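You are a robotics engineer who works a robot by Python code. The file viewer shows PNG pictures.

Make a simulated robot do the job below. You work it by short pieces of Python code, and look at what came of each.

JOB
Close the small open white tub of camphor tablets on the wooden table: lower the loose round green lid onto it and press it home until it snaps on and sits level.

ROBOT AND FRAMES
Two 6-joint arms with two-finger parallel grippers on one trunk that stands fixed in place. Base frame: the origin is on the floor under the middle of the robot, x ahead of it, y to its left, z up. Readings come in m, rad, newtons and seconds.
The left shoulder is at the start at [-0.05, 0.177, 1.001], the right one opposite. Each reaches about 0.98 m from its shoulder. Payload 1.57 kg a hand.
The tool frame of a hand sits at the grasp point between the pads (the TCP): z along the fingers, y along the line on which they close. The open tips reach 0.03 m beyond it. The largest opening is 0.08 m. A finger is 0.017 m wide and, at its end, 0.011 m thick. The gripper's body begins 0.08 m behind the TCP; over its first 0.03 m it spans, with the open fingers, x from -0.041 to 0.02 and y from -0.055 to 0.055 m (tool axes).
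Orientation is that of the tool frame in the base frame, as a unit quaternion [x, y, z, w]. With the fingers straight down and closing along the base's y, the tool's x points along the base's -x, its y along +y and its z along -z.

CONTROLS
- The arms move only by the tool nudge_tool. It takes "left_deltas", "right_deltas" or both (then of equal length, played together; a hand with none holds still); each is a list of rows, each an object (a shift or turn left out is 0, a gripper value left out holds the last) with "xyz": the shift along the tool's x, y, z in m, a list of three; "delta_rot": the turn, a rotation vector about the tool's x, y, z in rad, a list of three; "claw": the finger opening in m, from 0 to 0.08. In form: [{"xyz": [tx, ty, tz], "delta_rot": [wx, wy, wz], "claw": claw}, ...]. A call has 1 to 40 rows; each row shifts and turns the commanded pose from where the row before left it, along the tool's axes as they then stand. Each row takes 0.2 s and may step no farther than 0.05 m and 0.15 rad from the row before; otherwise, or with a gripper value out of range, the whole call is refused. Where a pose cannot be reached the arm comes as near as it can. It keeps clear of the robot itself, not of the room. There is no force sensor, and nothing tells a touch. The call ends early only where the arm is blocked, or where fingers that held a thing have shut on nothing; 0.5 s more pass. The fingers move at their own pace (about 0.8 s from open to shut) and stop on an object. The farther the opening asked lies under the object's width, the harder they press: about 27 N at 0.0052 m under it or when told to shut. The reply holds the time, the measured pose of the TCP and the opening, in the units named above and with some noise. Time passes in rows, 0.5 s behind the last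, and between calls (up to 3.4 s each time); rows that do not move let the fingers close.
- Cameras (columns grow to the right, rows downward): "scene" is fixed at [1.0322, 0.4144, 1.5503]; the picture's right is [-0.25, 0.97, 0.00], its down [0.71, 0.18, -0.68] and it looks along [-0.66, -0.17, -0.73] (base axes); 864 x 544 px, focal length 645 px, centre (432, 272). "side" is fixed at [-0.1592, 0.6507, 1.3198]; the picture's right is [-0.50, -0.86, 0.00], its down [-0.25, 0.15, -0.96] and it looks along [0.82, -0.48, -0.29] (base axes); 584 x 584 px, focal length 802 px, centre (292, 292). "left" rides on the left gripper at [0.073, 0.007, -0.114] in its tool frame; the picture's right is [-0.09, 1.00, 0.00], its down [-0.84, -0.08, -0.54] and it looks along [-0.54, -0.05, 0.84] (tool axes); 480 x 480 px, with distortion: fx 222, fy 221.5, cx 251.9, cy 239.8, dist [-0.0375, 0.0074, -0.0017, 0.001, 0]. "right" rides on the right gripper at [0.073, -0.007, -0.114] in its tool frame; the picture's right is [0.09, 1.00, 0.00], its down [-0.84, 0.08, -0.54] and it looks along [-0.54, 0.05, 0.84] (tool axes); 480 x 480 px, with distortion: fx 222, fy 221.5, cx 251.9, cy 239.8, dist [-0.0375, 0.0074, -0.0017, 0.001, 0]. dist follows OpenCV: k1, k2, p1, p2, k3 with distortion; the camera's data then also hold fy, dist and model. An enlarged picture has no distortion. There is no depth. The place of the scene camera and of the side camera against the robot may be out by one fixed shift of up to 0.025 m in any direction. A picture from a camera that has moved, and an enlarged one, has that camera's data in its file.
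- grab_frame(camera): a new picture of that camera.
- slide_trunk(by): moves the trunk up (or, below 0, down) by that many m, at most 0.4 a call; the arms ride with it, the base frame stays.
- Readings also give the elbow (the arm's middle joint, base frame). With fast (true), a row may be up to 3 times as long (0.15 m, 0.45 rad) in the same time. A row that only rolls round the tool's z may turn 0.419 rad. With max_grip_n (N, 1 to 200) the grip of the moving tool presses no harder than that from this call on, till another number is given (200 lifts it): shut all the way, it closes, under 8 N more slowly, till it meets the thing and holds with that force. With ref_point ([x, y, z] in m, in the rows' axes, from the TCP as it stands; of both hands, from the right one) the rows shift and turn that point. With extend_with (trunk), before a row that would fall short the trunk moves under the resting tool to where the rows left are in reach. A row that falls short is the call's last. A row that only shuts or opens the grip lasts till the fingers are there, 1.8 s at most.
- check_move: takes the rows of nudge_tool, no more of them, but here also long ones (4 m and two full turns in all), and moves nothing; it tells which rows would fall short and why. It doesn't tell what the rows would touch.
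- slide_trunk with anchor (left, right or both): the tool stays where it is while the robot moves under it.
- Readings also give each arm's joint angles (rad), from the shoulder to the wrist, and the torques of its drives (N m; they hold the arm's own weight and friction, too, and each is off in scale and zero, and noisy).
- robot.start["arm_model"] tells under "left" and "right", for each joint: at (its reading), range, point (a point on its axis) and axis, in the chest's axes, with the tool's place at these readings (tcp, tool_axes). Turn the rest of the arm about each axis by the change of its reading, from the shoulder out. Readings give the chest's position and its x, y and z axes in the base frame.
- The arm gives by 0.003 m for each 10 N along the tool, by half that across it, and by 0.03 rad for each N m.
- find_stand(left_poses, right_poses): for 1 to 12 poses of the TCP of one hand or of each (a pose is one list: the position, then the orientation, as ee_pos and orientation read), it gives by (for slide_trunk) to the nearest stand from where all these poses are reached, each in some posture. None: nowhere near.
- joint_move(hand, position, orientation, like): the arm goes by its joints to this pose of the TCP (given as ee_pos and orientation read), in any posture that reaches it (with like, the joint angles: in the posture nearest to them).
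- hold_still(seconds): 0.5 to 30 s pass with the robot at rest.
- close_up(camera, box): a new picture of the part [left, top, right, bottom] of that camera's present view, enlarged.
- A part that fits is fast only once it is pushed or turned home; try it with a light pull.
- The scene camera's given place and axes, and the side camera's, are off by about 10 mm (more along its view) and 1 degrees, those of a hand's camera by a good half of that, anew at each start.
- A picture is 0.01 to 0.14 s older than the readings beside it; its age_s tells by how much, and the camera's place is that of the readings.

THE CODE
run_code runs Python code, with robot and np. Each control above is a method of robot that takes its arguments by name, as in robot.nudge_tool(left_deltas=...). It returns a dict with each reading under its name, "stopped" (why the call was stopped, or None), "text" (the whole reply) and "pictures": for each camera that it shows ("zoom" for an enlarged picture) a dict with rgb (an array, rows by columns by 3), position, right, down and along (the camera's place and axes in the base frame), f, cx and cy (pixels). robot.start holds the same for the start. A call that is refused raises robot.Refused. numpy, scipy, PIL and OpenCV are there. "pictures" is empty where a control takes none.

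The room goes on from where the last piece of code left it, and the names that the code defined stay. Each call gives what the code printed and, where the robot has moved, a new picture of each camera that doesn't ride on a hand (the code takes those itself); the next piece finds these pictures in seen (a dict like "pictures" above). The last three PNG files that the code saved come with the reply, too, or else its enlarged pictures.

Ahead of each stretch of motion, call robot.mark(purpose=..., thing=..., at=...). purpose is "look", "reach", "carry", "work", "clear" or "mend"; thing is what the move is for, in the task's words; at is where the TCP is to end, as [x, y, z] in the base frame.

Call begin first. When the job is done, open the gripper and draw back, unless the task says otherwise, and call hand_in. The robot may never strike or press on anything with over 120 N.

Request:
begin()

```text
The code runs in /workdir/runs/start0.
time_s: 0.0
left_ee_pos: [0.3418, 0.4468, 1.1744]
left_orientation: [0.0, 1.0, 0.0, -0.001]
left_opening: 0.08
left_joint angles: [0.677, 0.091, 0.0, 1.251, 0.086, 1.466, -0.681]
left_joint torques: [2.49, -15.63, -0.4, -8.83, 0.12, 0.21, 0.2]
left_elbow: [0.0221, 0.1937, 1.3387]
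right_ee_pos: [0.4113, 0.0547, 1.1909]
right_orientation: [0.0, 1.0, 0.0, 0.0]
right_opening: 0.08
right_joint angles: [-0.52, 0.22, 0.0, 1.14, -0.068, 1.454, 0.524]
right_joint torques: [-1.16, -16.56, -1.18, -11.42, 0.14, 0.02, -0.09]
right_elbow: [0.059, -0.1393, 1.3262]
trunk travel left (down, up): [-0.283, 0.045]
chest position: [-0.0805, -0.0003, 1.0051]
chest axes: [[0.991, 0.0004, -0.1341], [-0.0004, 1.0, 0.0], [0.1341, 0.0001, 0.991]]
at 0 s; pictures: scene, side
```

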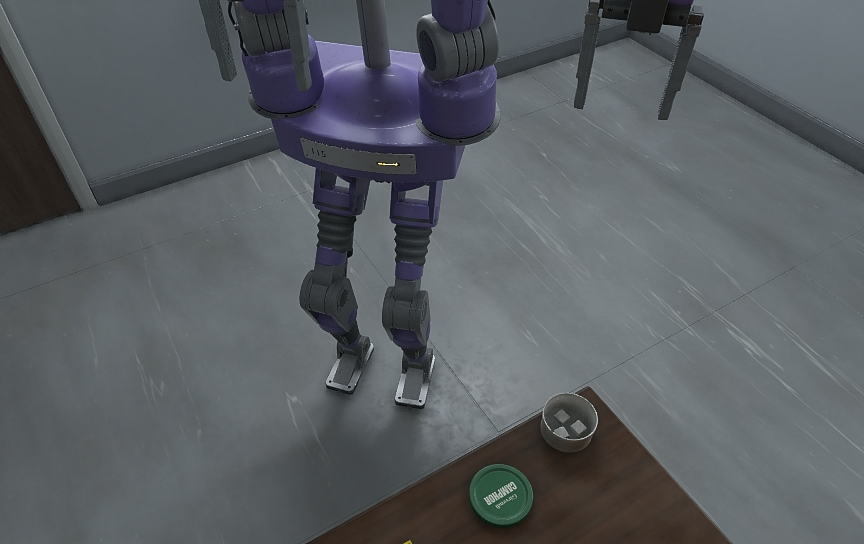

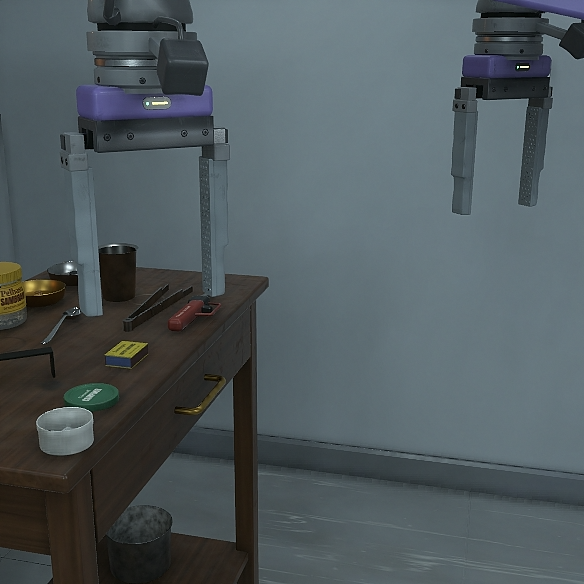

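```python
from PIL import Image
import json
print(robot.start.keys())
print(robot.start['text'])
print(robot.start['arm_model'])
def save(p,name):
    Image.fromarray(np.asarray(p['rgb']).astype(np.uint8)).save(name)
def meta(p):
    return {k:(np.round(v,4).tolist() if not isinstance(v,str) and v is not None else v) for k,v in p.items() if k!='rgb'}
for k,p in robot.start['pictures'].items(): print(k,meta(p))
z1=robot.close_up(camera='scene',box=[460,380,620,540])['pictures']['zoom']
z2=robot.close_up(camera='side',box=[20,360,140,480])['pictures']['zoom']
print(meta(z1),z1['rgb'].shape);print(meta(z2),z2['rgb'].shape)
save(z1,'z1.png');save(z2,'z2.png')
l0=robot.grab_frame(camera='left')['pictures']['left'];print(meta(l0));save(l0,'l0.png')
```

```text
dict_keys(['stopped', 'text', 'time_s', 'left_ee_pos', 'left_orientation', 'left_opening', 'left_joint angles', 'left_joint torques', 'left_elbow', 'right_ee_pos', 'right_orientation', 'right_opening', 'right_joint angles', 'right_joint torques', 'right_elbow', 'trunk travel left (down, up)', 'chest position', 'chest axes', 'pictures', 'arm_model'])
time_s: 0.0
left_ee_pos: [0.3418, 0.4468, 1.1744]
left_orientation: [0.0, 1.0, 0.0, -0.001]
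left_opening: 0.08
left_joint angles: [0.677, 0.091, 0.0, 1.251, 0.086, 1.466, -0.681]
left_joint torques: [2.49, -15.63, -0.4, -8.83, 0.12, 0.21, 0.2]
left_elbow: [0.0221, 0.1937, 1.3387]
right_ee_pos: [0.4113, 0.0547, 1.1909]
right_orientation: [0.0, 1.0, 0.0, 0.0]
right_opening: 0.08
right_joint angles: [-0.52, 0.22, 0.0, 1.14, -0.068, 1.454, 0.524]
right_joint torques: [-1.16, -16.56, -1.18, -11.42, 0.14, 0.02, -0.09]
right_elbow: [0.059, -0.1393, 1.3262]
trunk travel left (down, up): [-0.283, 0.045]
chest position: [-0.0805, -0.0003, 1.0051]
chest axes: [[0.991, 0.0004, -0.1341], [-0.0004, 1.0, 0.0], [0.1341, 0.0001, 0.991]]
{'left': {'at': [0.67719, 0.09111, 0.0, 1.25175, 0.08465, 1.46608, -0.6812], 'range': [[-2.25147, 2.25147], [-0.90757, 1.46608], [0.0, 0.0], [0.48869, 2.9147], [-2.86234, 2.86234], [-2.00713, 2.00713], [-3.00197, 3.00197]], 'point': [[0.03, 0.1766, -0.1619], [0.03, 0.1766, 0.0], [0.0373, 0.1824, 0.1025], [0.0544, 0.1961, 0.3418], [0.2888, 0.3846, 0.4411], [0.3667, 0.4473, 0.4411], [0.3755, 0.4473, 0.3767]], 'axis': [[0.0, 0.0, 1.0], [0.0, 0.0, 0.0], [0.0, 0.0, 0.0], [0.0, 0.0, 0.0], [-0.7794, -0.6266, 0.0], [-0.6243, 0.7766, -0.0845], [-0.1341, 0.0001, 0.991]], 'slides': [False, False, False, False, False, False, False], 'tcp': [0.3962, 0.4473, 0.2231], 'tool_axes': [[-0.991, -0.0005, -0.1341], [-0.0004, 1.0, -0.0001], [0.1341, -0.0001, -0.991]]}, 'right': {'at': [-0.52063, 0.22078, 0.0, 1.1404, -0.06737, 1.45403, 0.52412], 'range': [[-2.25147, 2.25147], [-0.90757, 1.46608], [0.0, 0.0], [0.48869, 2.9147], [-2.86234, 2.86234], [-2.00713, 2.00713], [-3.00197, 3.00197]], 'point': [[0.03, -0.1766, -0.1619], [0.03, -0.1766, 0.0], [0.0496, -0.1653, 0.1005], [0.0952, -0.1392, 0.3349], [0.3449, 0.004, 0.4671], [0.4317, 0.0538, 0.4671], [0.4404, 0.0538,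 0.4027]], 'axis': [[0.0, 0.0, -1.0], [0.0, 0.0, 0.0], [0.0, 0.0, 0.0], [0.0, 0.0, 0.0], [0.8675, 0.4974, 0.0], [-0.4963, 0.8655, -0.0673], [0.1343, -0.0001, -0.991]], 'slides': [False, False, False, False, False, False, False], 'tcp': [0.4612, 0.0538, 0.2491], 'tool_axes': [[-0.991, -0.0005, -0.1343], [-0.0004, 1.0, -0.0001], [0.1343, -0.0001, -0.991]]}}
scene {'position': [1.0322, 0.4144, 1.5503], 'right': [-0.2466, 0.9691, 0.0], 'down': [0.7095, 0.1805, -0.6812], 'along': [-0.6602, -0.168, -0.7321], 'f': 645.3, 'cx': 432.0, 'cy': 272.0, 'age_s': 0.11}
right {'position': [0.3386, 0.0462, 1.3044], 'right': [-0.0942, 0.9956, 0.0001], 'down': [0.8367, 0.0791, 0.5419], 'along': [0.5394, 0.0511, -0.8405], 'f': 222.0, 'cx': 251.9, 'cy': 239.8, 'fy': 221.5, 'dist': [-0.0375, 0.0074, -0.0017, 0.001, 0.0], 'model': 'radial', 'age_s': 0.103}
left {'position': [0.2697, 0.4538, 1.2879], 'right': [0.0912, 0.9958, -0.0004], 'down': [0.8369, -0.0764, 0.5419], 'along': [0.5396, -0.0497, -0.8404], 'f': 222.0, 'cx': 251.9, 'cy': 239.8, 'fy': 221.5, 'dist': [-0.0375, 0.0074, -0.0017, 0.001, 0.0], 'model': 'radial', 'age_s': 0.123}
side {'position': [-0.1592, 0.6507, 1.3198], 'right': [-0.5047, -0.8633, 0.0], 'down': [-0.2542, 0.1486, -0.9557], 'along': [0.825, -0.4823, -0.2944], 'f': 802.3, 'cx': 292.0, 'cy': 292.0, 'age_s': 0.111}
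{'position': [1.0322, 0.4144, 1.5503], 'right': [-0.2466, 0.9691, 0.0], 'down': [0.7095, 0.1805, -0.6812], 'along': [-0.6602, -0.168, -0.7321], 'f': 2194.1, 'cx': 64.8, 'cy': -367.2, 'age_s': 0.11} (544, 864, 3)
{'position': [-0.1592, 0.6507, 1.3198], 'right': [-0.5047, -0.8633, 0.0], 'down': [-0.2542, 0.1486, -0.9557], 'along': [0.825, -0.4823, -0.2944], 'f': 3904.3, 'cx': 1323.7, 'cy': -330.9, 'age_s': 0.111} (584, 584, 3)
{'position': [0.2697, 0.4538, 1.2879], 'right': [0.0912, 0.9958, -0.0004], 'down': [0.8369, -0.0764, 0.5419], 'along': [0.5396, -0.0497, -0.8404], 'f': 222.0, 'cx': 251.9, 'cy': 239.8, 'fy': 221.5, 'dist': [-0.0375, 0.0074, -0.0017, 0.001, 0.0], 'model': 'radial', 'age_s': 0.123}
at 0 s; pictures: z1.png, z2.png, l0.png
```

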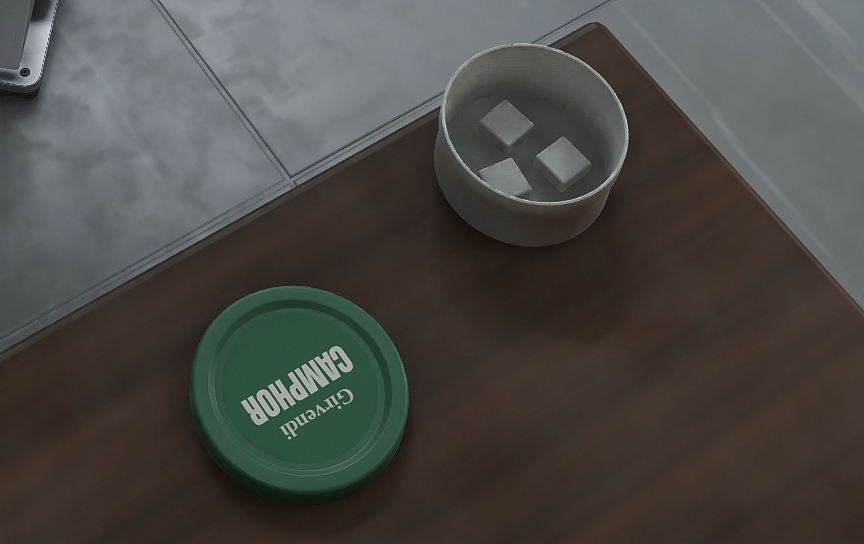

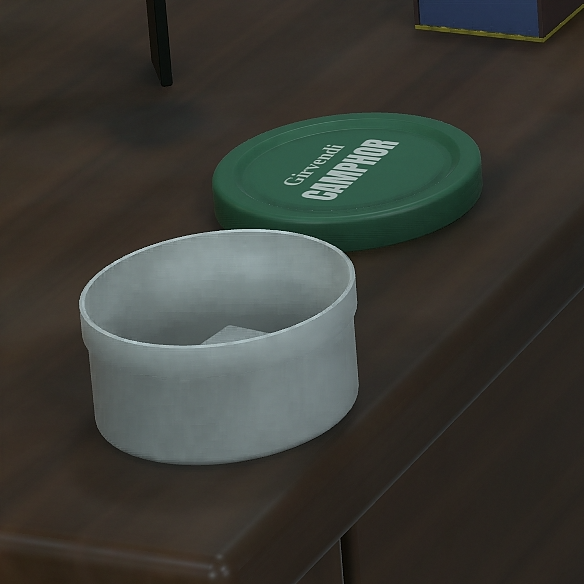

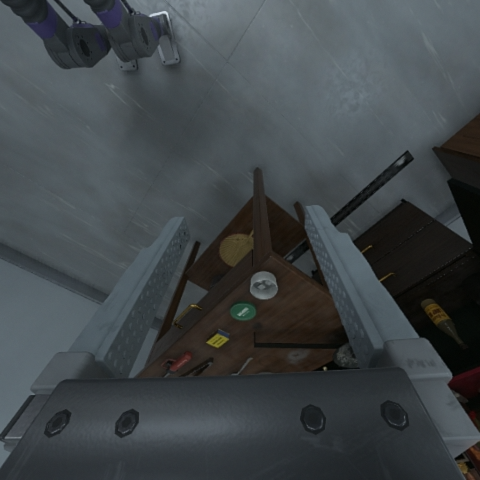

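```python
import cv2
from scipy.spatial.transform import Rotation as Rot
from scipy.optimize import least_squares
def ray(p,u,v):
    if 'dist' in p and p.get('dist') is not None:
        K=np.array([[p['f'],0,p['cx']],[0,p.get('fy',p['f']),p['cy']],[0,0,1]])
        x,y=cv2.undistortPoints(np.array([[[u,v]]],float),K,np.array(p['dist'],float))[0,0]
    else:
        x=(u-p['cx'])/p['f'];y=(v-p['cy'])/p['f']
    d=np.array(p['right'])*x+np.array(p['down'])*y+np.array(p['along'])
    return np.array(p['position'],float),d/np.linalg.norm(d)
def tri(rays):
    A=np.zeros((3,3));b=np.zeros(3)
    for o,d in rays:
        M=np.eye(3)-np.outer(d,d);A+=M;b+=M@o
    X=np.linalg.solve(A,b)
    return X,[round(float(np.linalg.norm(np.cross(X-o,d))),4) for o,d in rays]
print('tub',tri([ray(z1,534,124),ray(z2,218,288)]),tri([ray(z1,534,124),ray(z2,218,288),ray(l0,263,287)]))
print('lid',tri([ray(z1,300,388),ray(z2,347,168)]),tri([ray(z1,300,388),ray(z2,347,168),ray(l0,243,312)]))
z3=robot.close_up(camera='left',box=[210,250,300,340])['pictures']['zoom'];save(z3,'z3.png');print(meta(z3))
r0=robot.grab_frame(camera='right')['pictures']['right'];save(r0,'r0.png')
z4=robot.close_up(camera='left',box=[140,200,380,440])['pictures']['zoom'];save(z4,'z4.png')
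```

```text
tub (array([0.6451484 , 0.46749994, 0.93331266]), [0.0025, 0.0025]) (array([0.64019607, 0.46042748, 0.92789004]), [0.0102, 0.0084, 0.0168])
lid (array([0.73960734, 0.41097027, 0.91232373]), [0.0022, 0.0022]) (array([0.73767898, 0.40318641, 0.90981803]), [0.01, 0.0064, 0.0158])
{'position': [0.2697, 0.4538, 1.2879], 'right': [0.0912, 0.9958, -0.0004], 'down': [0.8369, -0.0764, 0.5419], 'along': [0.5396, -0.0497, -0.8404], 'f': 1165.3, 'cx': 224.0, 'cy': -53.6, 'age_s': 0.123}
at 0 s; pictures: z3.png, r0.png, z4.png
```

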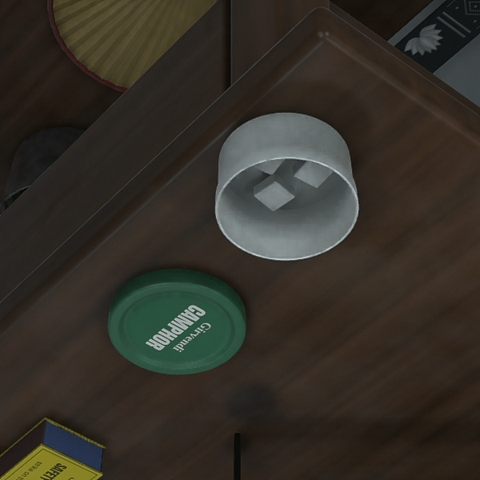

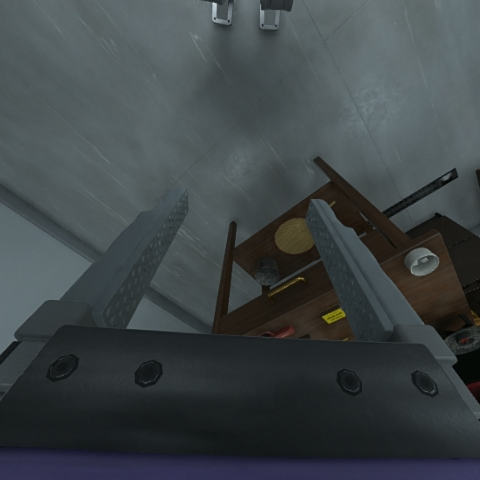

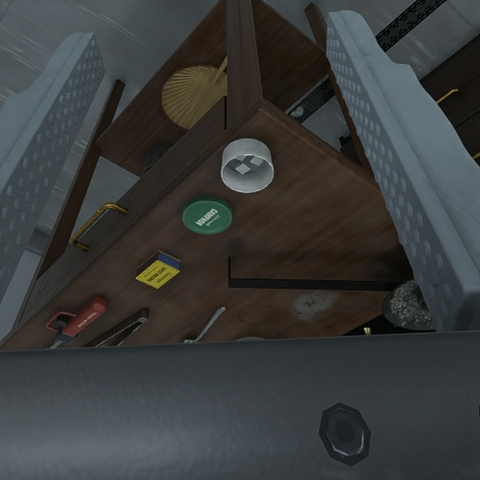

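```python
R0=Rot.from_quat([0,1,0,0])
def pose(p,yaw=0,tilt=0):
    # yaw about base z, tilt about tool y (fingers lean forward for +)
    R=Rot.from_euler('z',yaw,degrees=True)*Rot.from_euler('y',-tilt,degrees=True)*R0
    return list(map(float,p))+R.as_quat().tolist()
for tilt in (0,10,20,30):
  for yaw in (0,30):
    try:
        r=robot.find_stand(left_poses=[pose([0.735,0.40,0.935],yaw,tilt),pose([0.735,0.40,1.0],yaw,tilt),pose([0.64,0.46,0.96],yaw,tilt),pose([0.64,0.46,1.0],yaw,tilt)])
        print(tilt,yaw,r['text'])
    except Exception as e: print(tilt,yaw,e)
print(Rot.from_quat(pose([0,0,0],0,20)[3:]).as_matrix())
```

```text
0 0 by: None
0 30 by: None
10 0 by: None
10 30 by: None
20 0 by: None
20 30 by: None
30 0 by: None
30 30 by: None
[[-0.93969262  0.          0.34202014]
 [ 0.          1.          0.        ]
 [-0.34202014  0.         -0.93969262]]
at 0 s; pictures: scene, side
```

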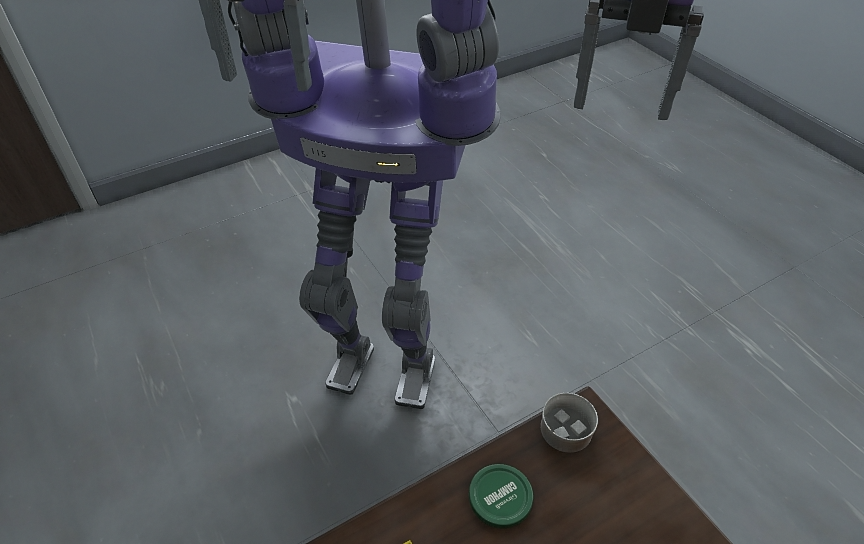

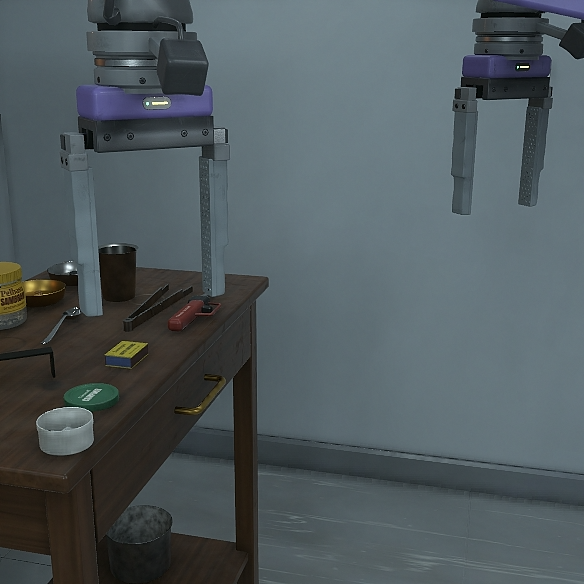

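```python
for name,p in (('lid',[0.735,0.40,0.905]),('tub',[0.64,0.46,0.93])):
  for tilt in (0,10,20,25,30,35,40,45,50,60,70):
    out=[]
    for yaw in (0,16,30):
        ps=pose(p,yaw,tilt);R=Rot.from_quat(ps[3:]).as_matrix()
        ps[:3]=(np.array(p)-0.025*R[:,2]).tolist()
        r=robot.find_stand(left_poses=[ps]);out.append(r['text'])
    print(name,tilt,out)
```

```text
lid 0 ['by: None', 'by: None', 'by: None']
lid 10 ['by: None', 'by: None', 'by: None']
lid 20 ['by: None', 'by: None', 'by: None']
lid 25 ['by: None', 'by: None', 'by: None']
lid 30 ['by: 0.0', 'by: 0.0', 'by: 0.0']
lid 35 ['by: 0.0', 'by: 0.0', 'by: 0.0']
lid 40 ['by: 0.0', 'by: 0.0', 'by: 0.0']
lid 45 ['by: 0.0', 'by: 0.0', 'by: 0.0']
lid 50 ['by: 0.0', 'by: 0.0', 'by: 0.0']
lid 60 ['by: 0.0', 'by: 0.0', 'by: 0.0']
lid 70 ['by: 0.0', 'by: 0.0', 'by: 0.0']
tub 0 ['by: None', 'by: None', 'by: None']
tub 10 ['by: None', 'by: None', 'by: None']
tub 20 ['by: 0.0', 'by: 0.0', 'by: 0.0']
tub 25 ['by: 0.0', 'by: 0.0', 'by: 0.0']
tub 30 ['by: 0.0', 'by: 0.0', 'by: 0.0']
tub 35 ['by: 0.0', 'by: 0.0', 'by: 0.0']
tub 40 ['by: 0.0', 'by: 0.0', 'by: 0.0']
tub 45 ['by: 0.0', 'by: 0.0', 'by: 0.0']
tub 50 ['by: 0.0', 'by: 0.0', 'by: 0.0']
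tub 60 ['by: 0.0', 'by: 0.0', 'by: 0.0']
tub 70 ['by: 0.0', 'by: 0.0', 'by: 0.0']
at 0 s; pictures: scene, side
```

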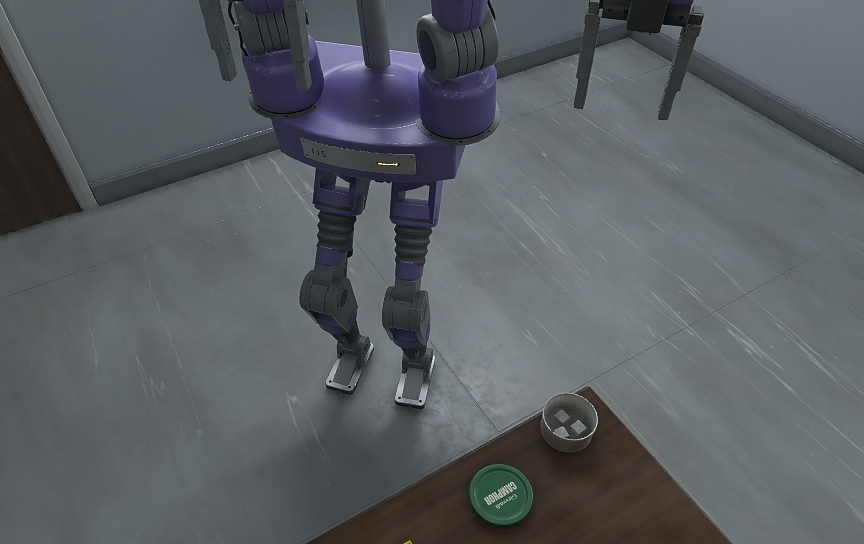

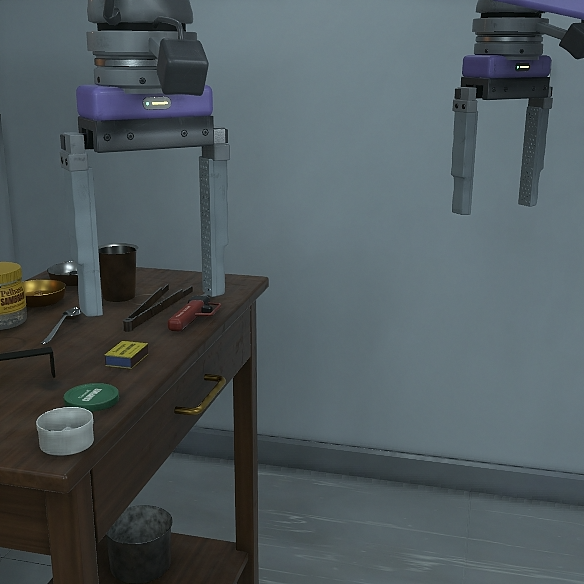

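```python
def zoom(cam,box,name=None):
    z=robot.close_up(camera=cam,box=[int(round(b)) for b in box])['pictures']['zoom']
    if name: save(z,name)
    return z
def proj(p,X):
    X=np.atleast_2d(X)-np.array(p['position'])
    x=X@np.array(p['right']);y=X@np.array(p['down']);z=X@np.array(p['along'])
    x=x/z;y=y/z
    if p.get('dist') is not None:
        k1,k2,p1,p2,k3=p['dist'];r2=x*x+y*y;s=1+k1*r2+k2*r2**2
        x,y=x*s+2*p1*x*y+p2*(r2+2*x*x),y*s+p1*(r2+2*y*y)+2*p2*x*y
    return np.c_[p['f']*x+p['cx'],p.get('fy',p['f'])*y+p['cy']]
def tipbox(pos,q,op):
    R=Rot.from_quat(q).as_matrix();out=[]
    for s in (1,-1):
        out.append(np.array([[x,s*y,0.03] for x,y in ((.0085,op/2),(.0085,op/2+.011),(-.0085,op/2+.011),(-.0085,op/2))])@R.T+pos)
    return out
def overlay(p,polys,name,col=(255,0,0),gain=1.0):
    im=np.clip(np.asarray(p['rgb']).astype(float)*gain,0,255).astype(np.uint8).copy()
    for P in polys:
        cv2.polylines(im,[np.round(proj(p,P)*16).astype(np.int32)],True,col,1,cv2.LINE_AA,4)
    Image.fromarray(im).save(name)
S=robot.start
tl=tipbox(S['left_ee_pos'],S['left_orientation'],.08);tr=tipbox(S['right_ee_pos'],S['right_orientation'],.08)
a1=zoom('scene',[552,60,696,150]);a2=zoom('side',[70,220,240,390]);a3=zoom('side',[440,140,550,250]);a4=zoom('scene',[190,20,334,110])
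overlay(a1,tl,'a1.png',gain=1.4);overlay(a2,tl,'a2.png',gain=1.4);overlay(a3,tr,'a3.png',gain=1.4)
print('leg',tri([ray(z2,166,85),ray(z3,237,434)]))
print('lid',tri([ray(z2,347,168),ray(z3,177,327)]))
```

```text
leg (array([0.86030952, 0.41537176, 0.88776364]), [0.0098, 0.0098])
lid (array([0.7456612 , 0.39642417, 0.90440661]), [0.0109, 0.0109])
at 0 s; pictures: a1.png, a2.png, a3.png
```

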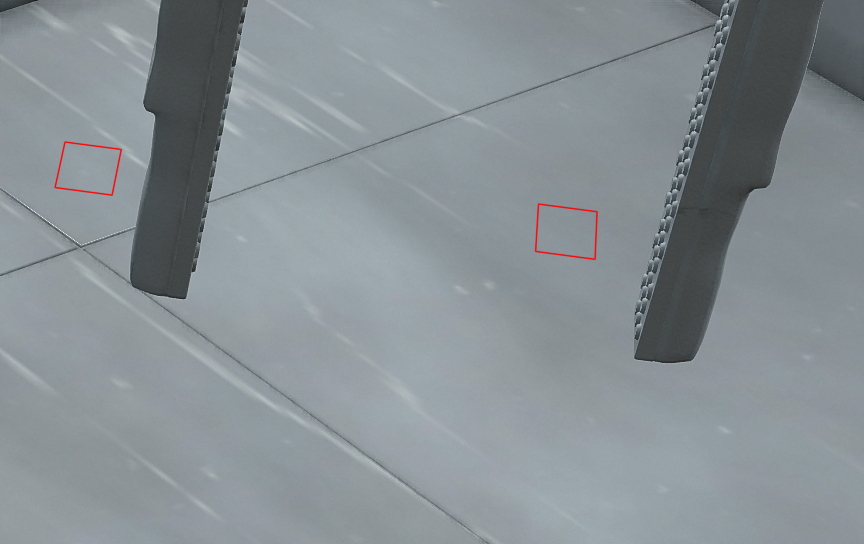

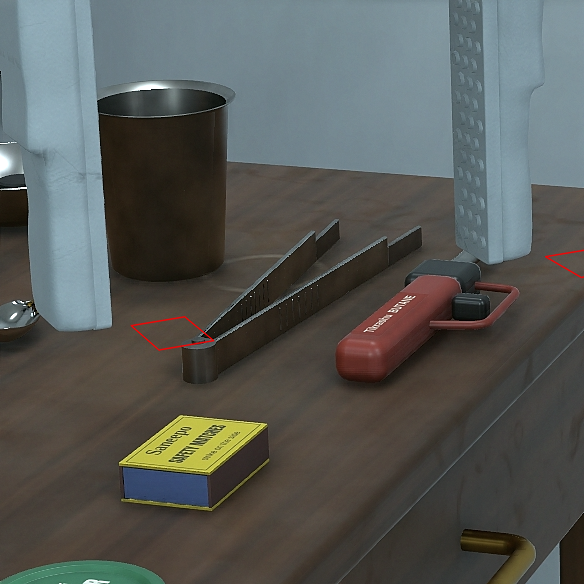

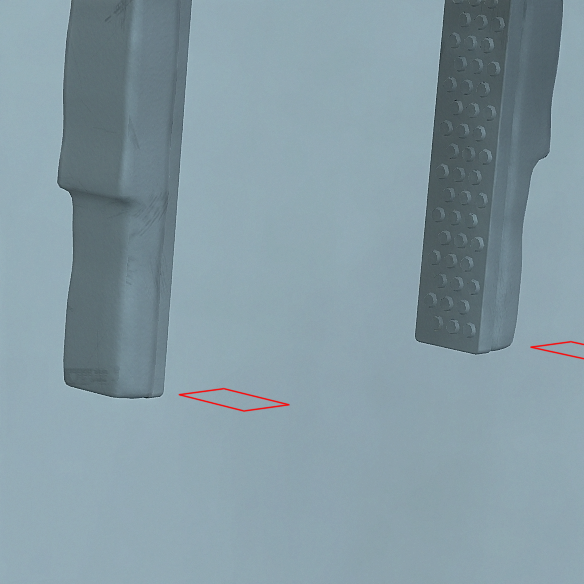

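```python
def bright(p,name,gain=1.6):
    Image.fromarray(np.clip(np.asarray(p['rgb']).astype(float)*gain,0,255).astype(np.uint8)).save(name)
overlay(a4,tr,'a4.png',gain=1.8)
b1=zoom('left',[140,190,220,270]);b2=zoom('left',[275,180,355,260])
overlay(b1,tl,'b1.png',gain=1.6);overlay(b2,tl,'b2.png',gain=1.6)
b3=zoom('right',[380,220,460,300]);bright(b3,'b3.png',1.8)
b4=zoom('right',[295,275,375,355]);bright(b4,'b4.png',1.8)
def cat(names,out):
    ims=[Image.open(n) for n in names];W=sum(i.width for i in ims);H=max(i.height for i in ims)
    c=Image.new('RGB',(W,H));x=0
    for i in ims:c.paste(i,(x,0));x+=i.width
    c.save(out)
cat(['a4.png'],'c0.png');cat(['b1.png','b2.png'],'c1.png');cat(['b3.png','b4.png'],'c2.png')
```

```text
at 0 s; pictures: c0.png, c1.png, c2.png
```

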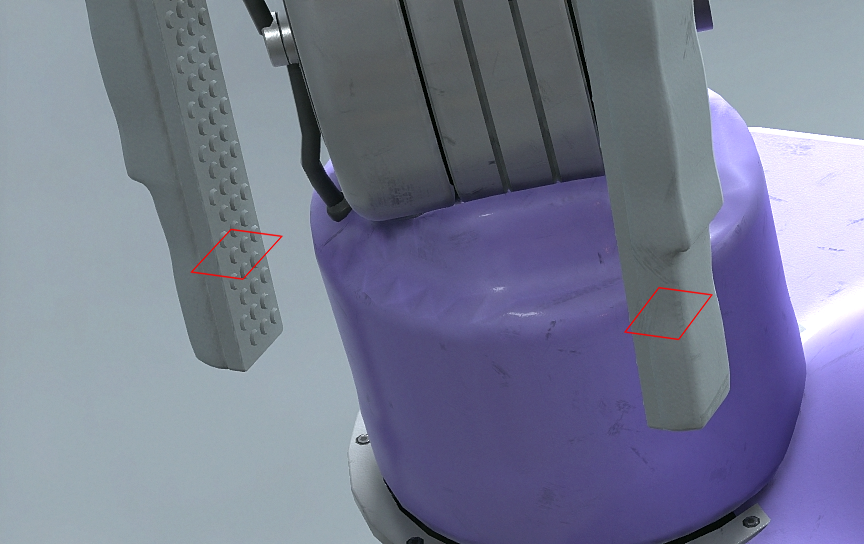

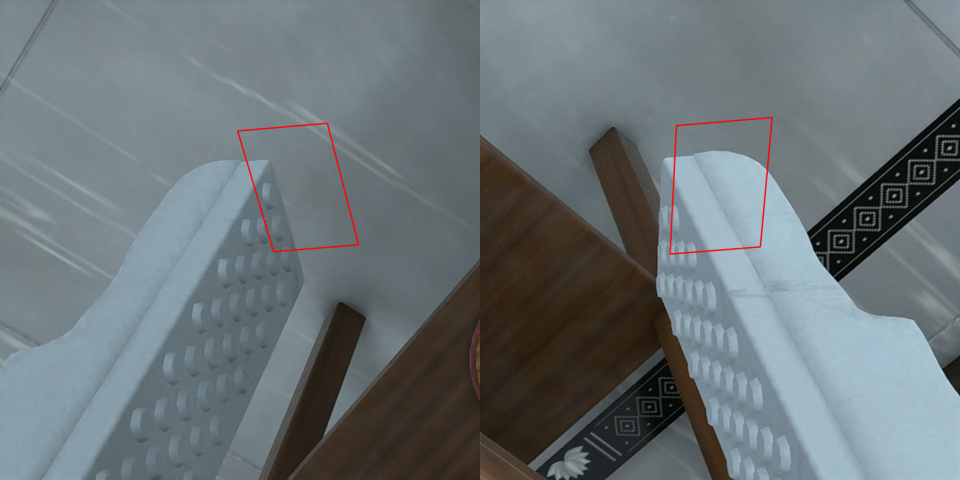

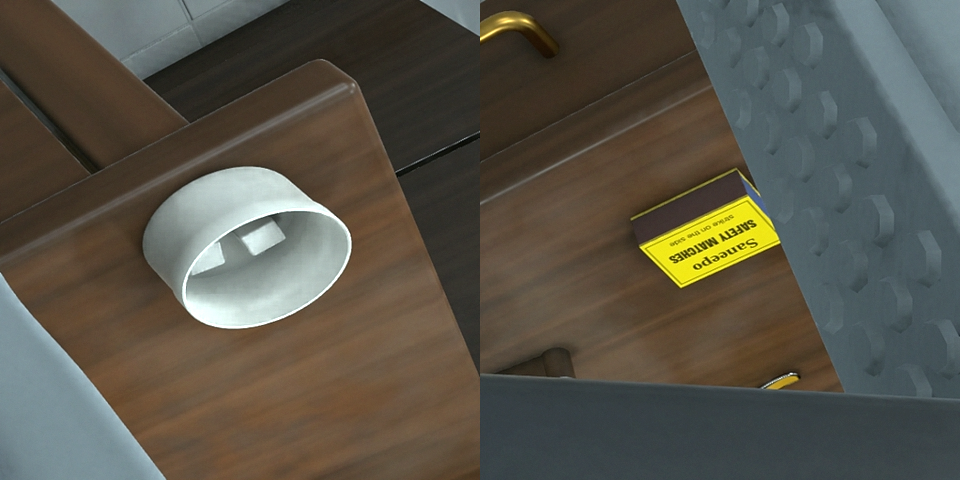

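```python
from scipy.ndimage import map_coordinates,gaussian_filter
def gray(p): return np.asarray(p['rgb']).astype(float).mean(2)
def ell_pts(e,n=90):
    (cx,cy),(a,b),th=e;t=np.linspace(0,2*np.pi,n,endpoint=False);th=np.radians(th)
    Rm=np.array([[np.cos(th),-np.sin(th)],[np.sin(th),np.cos(th)]])
    P=np.c_[a/2*np.cos(t),b/2*np.sin(t)]@Rm.T+[cx,cy]
    N=np.c_[np.cos(t)/a,np.sin(t)/b]@Rm.T;N/=np.linalg.norm(N,axis=1)[:,None]
    return P,N
def ridge(p,seed,w=2.5):
    g=gaussian_filter(gray(p),0.7);e=cv2.fitEllipse(np.array(seed,np.float32))
    for rng in (6,3,2):
        P,N=ell_pts(e);s=np.arange(-rng,rng+.01,.1);out=[];sc=[]
        for a,n in zip(P,N):
            f=lambda ss:map_coordinates(g,[a[1]+n[1]*ss,a[0]+n[0]*ss],order=1)
            v=f(s)-np.maximum(f(s-w),f(s+w));i=v.argmax();out.append(a+n*s[i]);sc.append(v[i])
        out=np.array(out)[np.array(sc)>3];e=cv2.fitEllipse(out.astype(np.float32))
    return out
def dots(p,pts,name,gain=1.4):
    im=np.clip(np.asarray(p['rgb']).astype(float)*gain,0,255).astype(np.uint8).copy()
    for a in pts: cv2.circle(im,(int(round(a[0]*16)),int(round(a[1]*16))),12,(255,0,0),-1,cv2.LINE_AA,4)
    Image.fromarray(im).save(name)
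rim={}
rim['z1']=ridge(z1,[(442,110),(470,59),(520,44),(590,67),(627,135),(603,187),(550,203),(480,178)])
rim['z2']=ridge(z2,[(82,305),(130,254),(240,231),(320,243),(354,272),(300,324),(190,346),(110,333)])
rim['z3']=ridge(z3,[(216,208),(240,170),(287,158),(335,172),(358,208),(338,244),(287,259),(235,243)],2)
rim['b3']=ridge(b3,[(184,295),(210,245),(300,210),(350,243),(315,296),(230,327),(195,316)],2)
for k in rim: dots(globals()[k],rim[k],k+'d.png')
cat(['z1d.png','z2d.png'],'c0.png');cat(['z3d.png','b3d.png'],'c1.png')
b5=zoom('right',[145,160,225,240]);b6=zoom('right',[275,170,355,250])
overlay(b5,tr,'b5.png',gain=1.6);overlay(b6,tr,'b6.png',gain=1.6)
cat(['z1d.png','z2d.png'],'c0.png');cat(['z3d.png','b3d.png'],'c1.png');cat(['b5.png','b6.png'],'c2.png')
```

```text
at 0 s; pictures: c0.png, c1.png, c2.png
```

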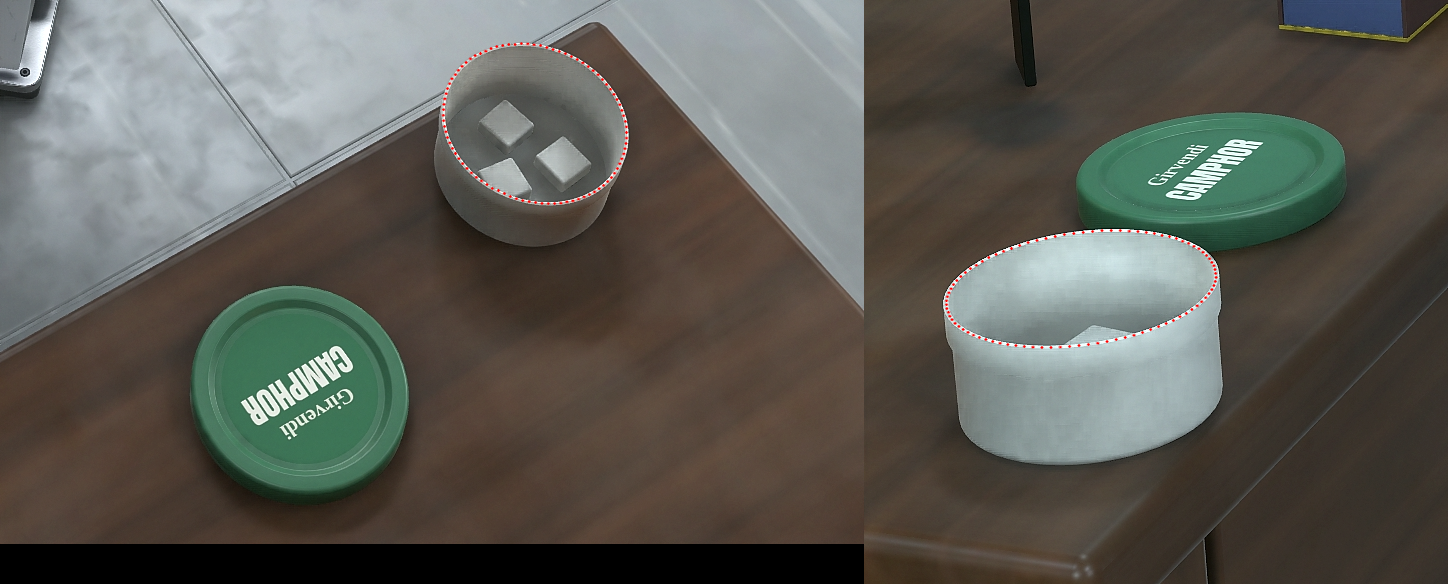

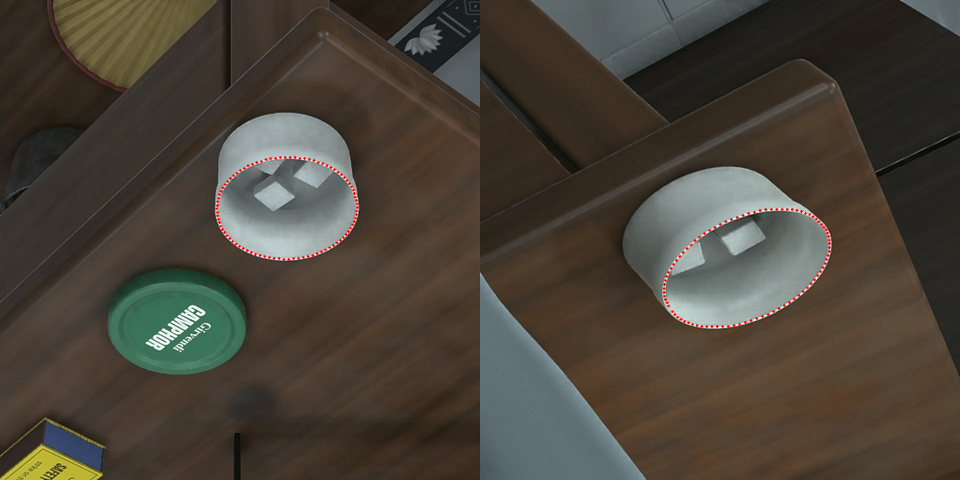

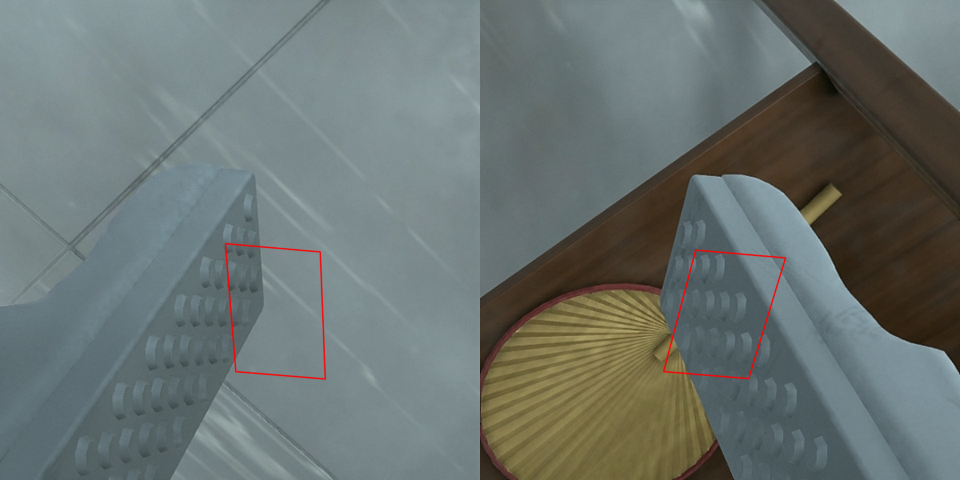

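```python
def normals(pts):
    e=cv2.fitEllipse(np.array(pts,np.float32));P,N=ell_pts(e,1440)
    return N[np.argmin(((pts[:,None]-P[None])**2).sum(2),1)]
def green_outline(p,thr=None,step=6):
    a=gaussian_filter(np.asarray(p['rgb']).astype(float),(0.8,0.8,0))
    g=(a[...,1]-a[...,0])/(a[...,1]+a[...,0]+6)
    m=(g>(0.15 if thr is None else thr))&(a[...,1]>a[...,2]*1.08)
    cs,_=cv2.findContours(m.astype(np.uint8),cv2.RETR_EXTERNAL,cv2.CHAIN_APPROX_NONE)
    c=max(cs,key=cv2.contourArea)[:,0].astype(float)
    from scipy.ndimage import gaussian_filter1d
    s=gaussian_filter1d(c,2,axis=0,mode='wrap');t=gaussian_filter1d(c,7,axis=0,mode='wrap',order=1)
    n=np.c_[t[:,1],-t[:,0]];n/=np.linalg.norm(n,axis=1)[:,None]
    if ((s-s.mean(0))*n).sum()<0:n=-n
    return (s+0.5*n)[::step],n[::step]
lidsil={}
for k in ('z1','z2','z3'):
    P,N=green_outline(globals()[k])
    if k=='z2':
        ok=~((P[:,1]>215)&(P[:,0]<362));P,N=P[ok],N[ok]
    lidsil[k]=(P,N)
CAMS=['scene','side','left','right']
def corr(p,c):
    M=np.c_[p['right'],p['down'],p['along']]
    M2=M@Rot.from_rotvec(c[:3]).as_matrix();q=dict(p)
    q['position']=np.array(p['position'])+M@c[3:];q['right'],q['down'],q['along']=M2.T
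    return q
TT=np.linspace(0,2*np.pi,240,endpoint=False);CC=np.c_[np.cos(TT),np.sin(TT),0*TT]
def circ(c,r,dz=0): return CC*r+np.array(c)+[0,0,dz]
def lidmodel(c,r,h,k=0.0015): return np.vstack([circ(c,r),circ(c,r,h-k),circ(c,r-.3*k,h-.3*k),circ(c,r-k,h)])
def supp(p,X,P,N): return (N@proj(p,X).T).max(1)-(N*P).sum(1)
def hp(r,h): return (np.array(r[h+'_ee_pos']),Rot.from_quat(r[h+'_orientation']).as_matrix(),r[h+'_opening'])
L0=hp(S,'left');Rr0=hp(S,'right')
# (cam, pic, hand pose, finger sign, x sign, uv)
tips=[('scene',a1,L0,-1,-1,(186,298)),('scene',a1,L0,1,-1,(634,359)),
('scene',a4,Rr0,-1,-1,(246,372)),('scene',a4,Rr0,-1,1,(283,329)),('scene',a4,Rr0,1,-1,(647,427)),
('side',a2,L0,1,1,(112,327)),('side',a2,L0,-1,1,(489,265)),('side',a2,L0,-1,-1,(457,246)),
('side',a3,Rr0,1,1,(163,396)),('side',a3,Rr0,-1,1,(478,354)),('side',a3,Rr0,-1,-1,(415,341)),
('left',b1,L0,-1,1,(268,160)),('left',b1,L0,-1,-1,(304,282)),('left',b2,L0,1,1,(183,158)),('left',b2,L0,1,-1,(177,286)),
('right',b5,Rr0,-1,1,(255,172)),('right',b5,Rr0,-1,-1,(264,306)),('right',b6,Rr0,1,1,(212,175)),('right',b6,Rr0,1,-1,(180,303))]
rims=[(c,globals()[k],rim[k],normals(rim[k])) for c,k in zip(CAMS,('z1','z2','z3','b3'))]
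lids=[(c,globals()[k],*lidsil[k]) for c,k in zip(CAMS,('z1','z2','z3'))]
pts={'mbA':[('side',a2,(119,464)),('left',z3,(102,474))],
     'mbB':[('side',a2,(208,474)),('left',z3,(42,445)),('right',b4,(266,194))],
     'mbC':[('side',a2,(267,424)),('right',b4,(159,247))],
     'mbD':[('side',a2,(181,416)),('right',b4,(202,288))],
     'tabA':[('scene',z1,(506,99)),('left',z3,(275,180))],
     'tabB':[('scene',z1,(533,124)),('left',z3,(294,195))],
     'tabC':[('scene',z1,(480,121)),('left',z3,(254,195))]}
for k in ('tabA','tabB','tabC'): pts.pop(k)
def unpack(x):
    d={c:x[6*i:6*i+6] for i,c in enumerate(CAMS)}
    d['fing']=x[24:27];d['tub']=x[27:31];d['lid']=x[31:36]
    for i,k in enumerate(pts): d[k]=x[36+3*i:39+3*i]
    return d
def resid(x,verbose=False):
    d=unpack(x);out=[]
    def add(n,r,s):
        out.append(np.ravel(r/s))
        if verbose: print(n,np.round(r,1) if np.size(r)<4 else 'rms %.2f'%np.sqrt(np.mean(r**2)))
    for c in CAMS:
        out.append(d[c]/(np.array([.012]*3+[.015]*3) if c in CAMS[:2] else np.array([.008]*3+[.005]*3)))
    out.append(d['fing']/[.001,.001,.0007])
    for c,p,(t,R,op),sy,sx,uv in tips:
        X=t+R@np.array([sx*(.0085+d['fing'][0]),sy*(op/2+.001+d['fing'][1]),.03+d['fing'][2]])
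        add('tip '+c,proj(corr(p,d[c]),X)[0]-uv,2.)
    for c,p,P,N in rims: add('rim '+c,supp(corr(p,d[c]),circ(d['tub'][:3],d['tub'][3]),P,N),2.)
    for c,p,P,N in lids: add('lid '+c,supp(corr(p,d[c]),lidmodel(d['lid'][:3],*d['lid'][3:]),P,N),4.)
    for k,ob in pts.items():
        for c,p,uv in ob: add(k+' '+c,proj(corr(p,d[c]),d[k])[0]-uv,1.5)
    return np.concatenate(out)
def solve(verbose=True):
    x0=np.r_[np.zeros(27),.64,.46,.93,.03,.735,.40,.90,.033,.009,np.ravel([tri([ray(p,*uv) for c,p,uv in ob])[0] for ob in pts.values()])]
    s=least_squares(resid,x0,x_scale=.001,loss='soft_l1',f_scale=2)
    if verbose: resid(s.x,True)
    sd=unpack(np.sqrt(np.diag(np.linalg.inv(s.jac.T@s.jac))));d=unpack(s.x)
    for k in d: print(k,np.round(d[k],4),np.round(sd[k],4))
    return d
np.set_printoptions(suppress=True,linewidth=160)
D=solve()
```

```text
tip scene [-0.1 -0.5]
tip scene [-0.  -0.2]
tip scene [-0.9 -0.7]
tip scene [ 0.9 -0.6]
tip scene [-0.1  1.6]
tip side [0.3 0.3]
tip side [0.3 0.1]
tip side [-0.1 -0.6]
tip side [-1.1  0.5]
tip side [0.  0.4]
tip side [ 0.6 -0.6]
tip left [0.6 0.4]
tip left [-0.8 -1. ]
tip left [-0.2  0.2]
tip left [0.6 0. ]
tip right [ 0.5 -1.3]
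tip right [ 0.2 -0.1]
tip right [0.1 0.7]
tip right [-0.9  1. ]
rim scene rms 0.36
rim side rms 0.32
rim left rms 0.31
rim right rms 0.35
lid scene rms 0.79
lid side rms 0.42
lid left rms 0.34
mbA side [0.3 0.1]
mbA left [0.4 0.2]
mbB side [0.6 0.7]
mbB left [ 0.  -0.5]
mbB right [0.3 1.4]
mbC side [0.2 0.3]
mbC right [0.1 0.3]
mbD side [-0.4 -0.6]
mbD right [-0.3 -0.7]
scene [ 0.011  -0.0008 -0.0024 -0.0078 -0.0186  0.028 ] [0.0057 0.0032 0.001  0.0026 0.0042 0.0013]
side [-0.0016  0.007  -0.0027  0.0159  0.001  -0.0045] [0.0018 0.0015 0.0014 0.0011 0.0014 0.001 ]
left [ 0.0055  0.0007  0.0023  0.0039 -0.0039  0.0077] [0.0024 0.002  0.0022 0.0004 0.0006 0.0009]
right [-0.0038  0.0059  0.0013  0.0028  0.0068  0.0104] [0.0025 0.0014 0.0014 0.0003 0.0006 0.0009]
fing [-0.0004 -0.0003 -0.0002] [0.0001 0.0001 0.0007]
tub [0.6143 0.4514 0.9394 0.0284] [0.0006 0.0006 0.001  0.0001]
lid [0.7077 0.3954 0.9103 0.0317 0.0091] [0.0007 0.0007 0.0011 0.0002 0.0004]
mbA [0.8056 0.3465 0.925 ] [0.0039 0.0015 0.0023]
mbB [0.779  0.3202 0.9246] [0.0012 0.0008 0.0014]
mbC [0.8164 0.2822 0.9256] [0.0014 0.0008 0.0015]
mbD [0.8419 0.3092 0.9261] [0.0014 0.0009 0.0015]
at 0 s; pictures: none, as the robot has not moved
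```

```python
YAW,TILT=18,30
RG=Rot.from_quat(pose([0,0,0],YAW,TILT)[3:]);MG=RG.as_matrix()
FW=np.array([np.cos(np.radians(YAW)),np.sin(np.radians(YAW)),0]);LF=np.array([-FW[1],FW[0],0]);UP=np.array([0,0,1.])
CORNER=np.array([.0085,0,.03])
def grasp_tcp(lid): return np.array(lid[:3])-0.0025*FW+0.0013*UP-MG@CORNER
cmd=[np.array(S['left_ee_pos']),Rot.from_quat(S['left_orientation'])]
def rows_for(poses,start=None,claw=None):
    p,R=start or cmd;rows=[]
    for i,(q,Q) in enumerate(poses):
        r={'xyz':R.inv().apply(q-p).tolist(),'delta_rot':(R.inv()*Q).as_rotvec().tolist()}
        if claw is not None: r['claw']=float(claw[i] if np.ndim(claw) else claw)
        rows.append(r);p,R=q,Q
    return rows
def bez(ctrl,Q,n,Rs=None,turn_by=1.0):
    from math import comb
    Rs=cmd[1] if Rs is None else Rs;rv=(Rs.inv()*Q).as_rotvec();m=len(ctrl)-1
    u=np.linspace(0,1,400);B=sum(comb(m,i)*(u**i*(1-u)**(m-i))[:,None]*np.array(c) for i,c in enumerate(ctrl))
    L=np.r_[0,np.cumsum(np.linalg.norm(np.diff(B,axis=0),axis=1))];L/=L[-1];out=[]
    for k in range(1,n+1):
        s=.5-.5*np.cos(np.pi*k/n);sr=.5-.5*np.cos(np.pi*min(1,k/n/turn_by))
        out.append((np.array([np.interp(s,L,B[:,j]) for j in range(3)]),Rs*Rot.from_rotvec(rv*sr)))
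    return out
LOG=[]
def go(poses,claw=None,**kw):
    r=robot.nudge_tool(left_deltas=rows_for(poses,claw=claw),**kw)
    cmd[0],cmd[1]=poses[-1];LOG.append(r)
    print('stopped',r['stopped'],'t',r['time_s'],'pos',r['left_ee_pos'],'err mm',np.round((np.array(r['left_ee_pos'])-cmd[0])*1e3,1),'rot err',np.round((cmd[1].inv()*Rot.from_quat(r['left_orientation'])).as_rotvec(),4),'open',r['left_opening'],'\n tq',r['left_joint torques'],'q',r['left_joint angles'],'chest',r['chest position'])
    return r
G=grasp_tcp(D['lid']);PRE=G+0.04*UP-0.018*FW
path1=bez([cmd[0],PRE+0.07*UP-0.05*FW,PRE],RG,15,turn_by=.9)
T=G+D['tub'][:3]-D['lid'][:3]
full=path1+[(G,RG),(G+.05*UP,RG),(T+.02*UP,RG),(T-.02*UP,RG)]
print(G,PRE,T,max(np.linalg.norm(r['xyz']) for r in rows_for(path1)))
print(robot.check_move(left_deltas=rows_for(full))['text'])
```

```text
[0.69801319 0.39225095 0.94185367] [0.68089417 0.38668865 0.98185367] [0.60470152 0.44829621 0.97089281] 0.04172591794189308
every row is in reach
at 0 s; pictures: scene, side
```

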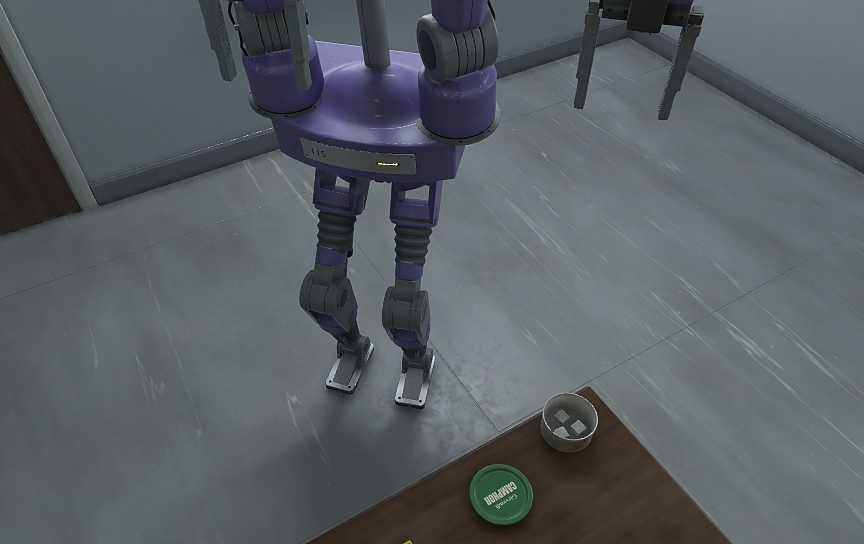

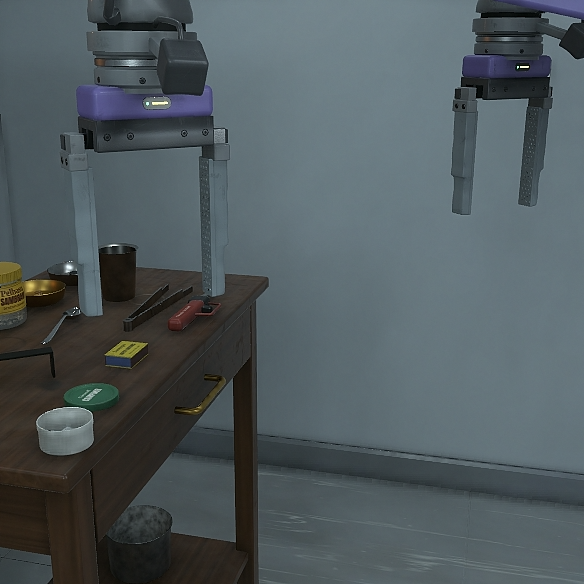

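```python
robot.mark(purpose='reach',thing='round green lid',at=G.tolist())
r=go(path1)
g=robot.grab_frame(camera='left');print(g['text']);l1=g['pictures']['left']
L1=hp(r,'left')
def zat(cam,X,w,base=None):
    p=corr(base or S['pictures'][cam],D[cam]);u,v=proj(p,X)[0];H,W=p['rgb'].shape[:2];h=w*H/W
    u=np.clip(u,w/2,W-w/2);v=np.clip(v,h/2,H-h/2)
    return zoom(cam,[u-w/2,v-h/2,u+w/2,v+h/2])
X=D['lid'][:3]+[0,0,.025]
e1=zat('scene',X,160);e2=zat('side',X,130);e3=zat('left',D['lid'][:3]+[0,0,.005],110,l1)
t1=tipbox(r['left_ee_pos'],r['left_orientation'],.0814)
for c,p,n in zip(CAMS,(e1,e2,e3),('e1','e2','e3')):
    overlay(corr(p,D[c]),t1+[circ(D['lid'][:3],D['lid'][3])],n+'.png',gain=1.5)
bright(l1,'l1.png')
cat(['e1.png','e2.png'],'c0.png');cat(['e3.png','l1.png'],'c1.png')
import os
for n in ('e1','e2','e3','l1'): os.remove(n+'.png')
```

```text
stopped None t 3.4 pos [0.6831, 0.3874, 0.9804] err mm [ 2.2  0.7 -1.5] rot err [ 0.0008  0.0013 -0.    ] open 0.08 
 tq [1.39, -25.57, -0.42, -9.6, 0.19, -0.41, 0.14] q [0.286, 0.654, 0.0, 1.63, 0.024, 0.918, 0.03] chest [-0.0805, -0.0003, 1.0051]
taken
at 3 s; pictures: scene, side, c0.png, c1.png
```

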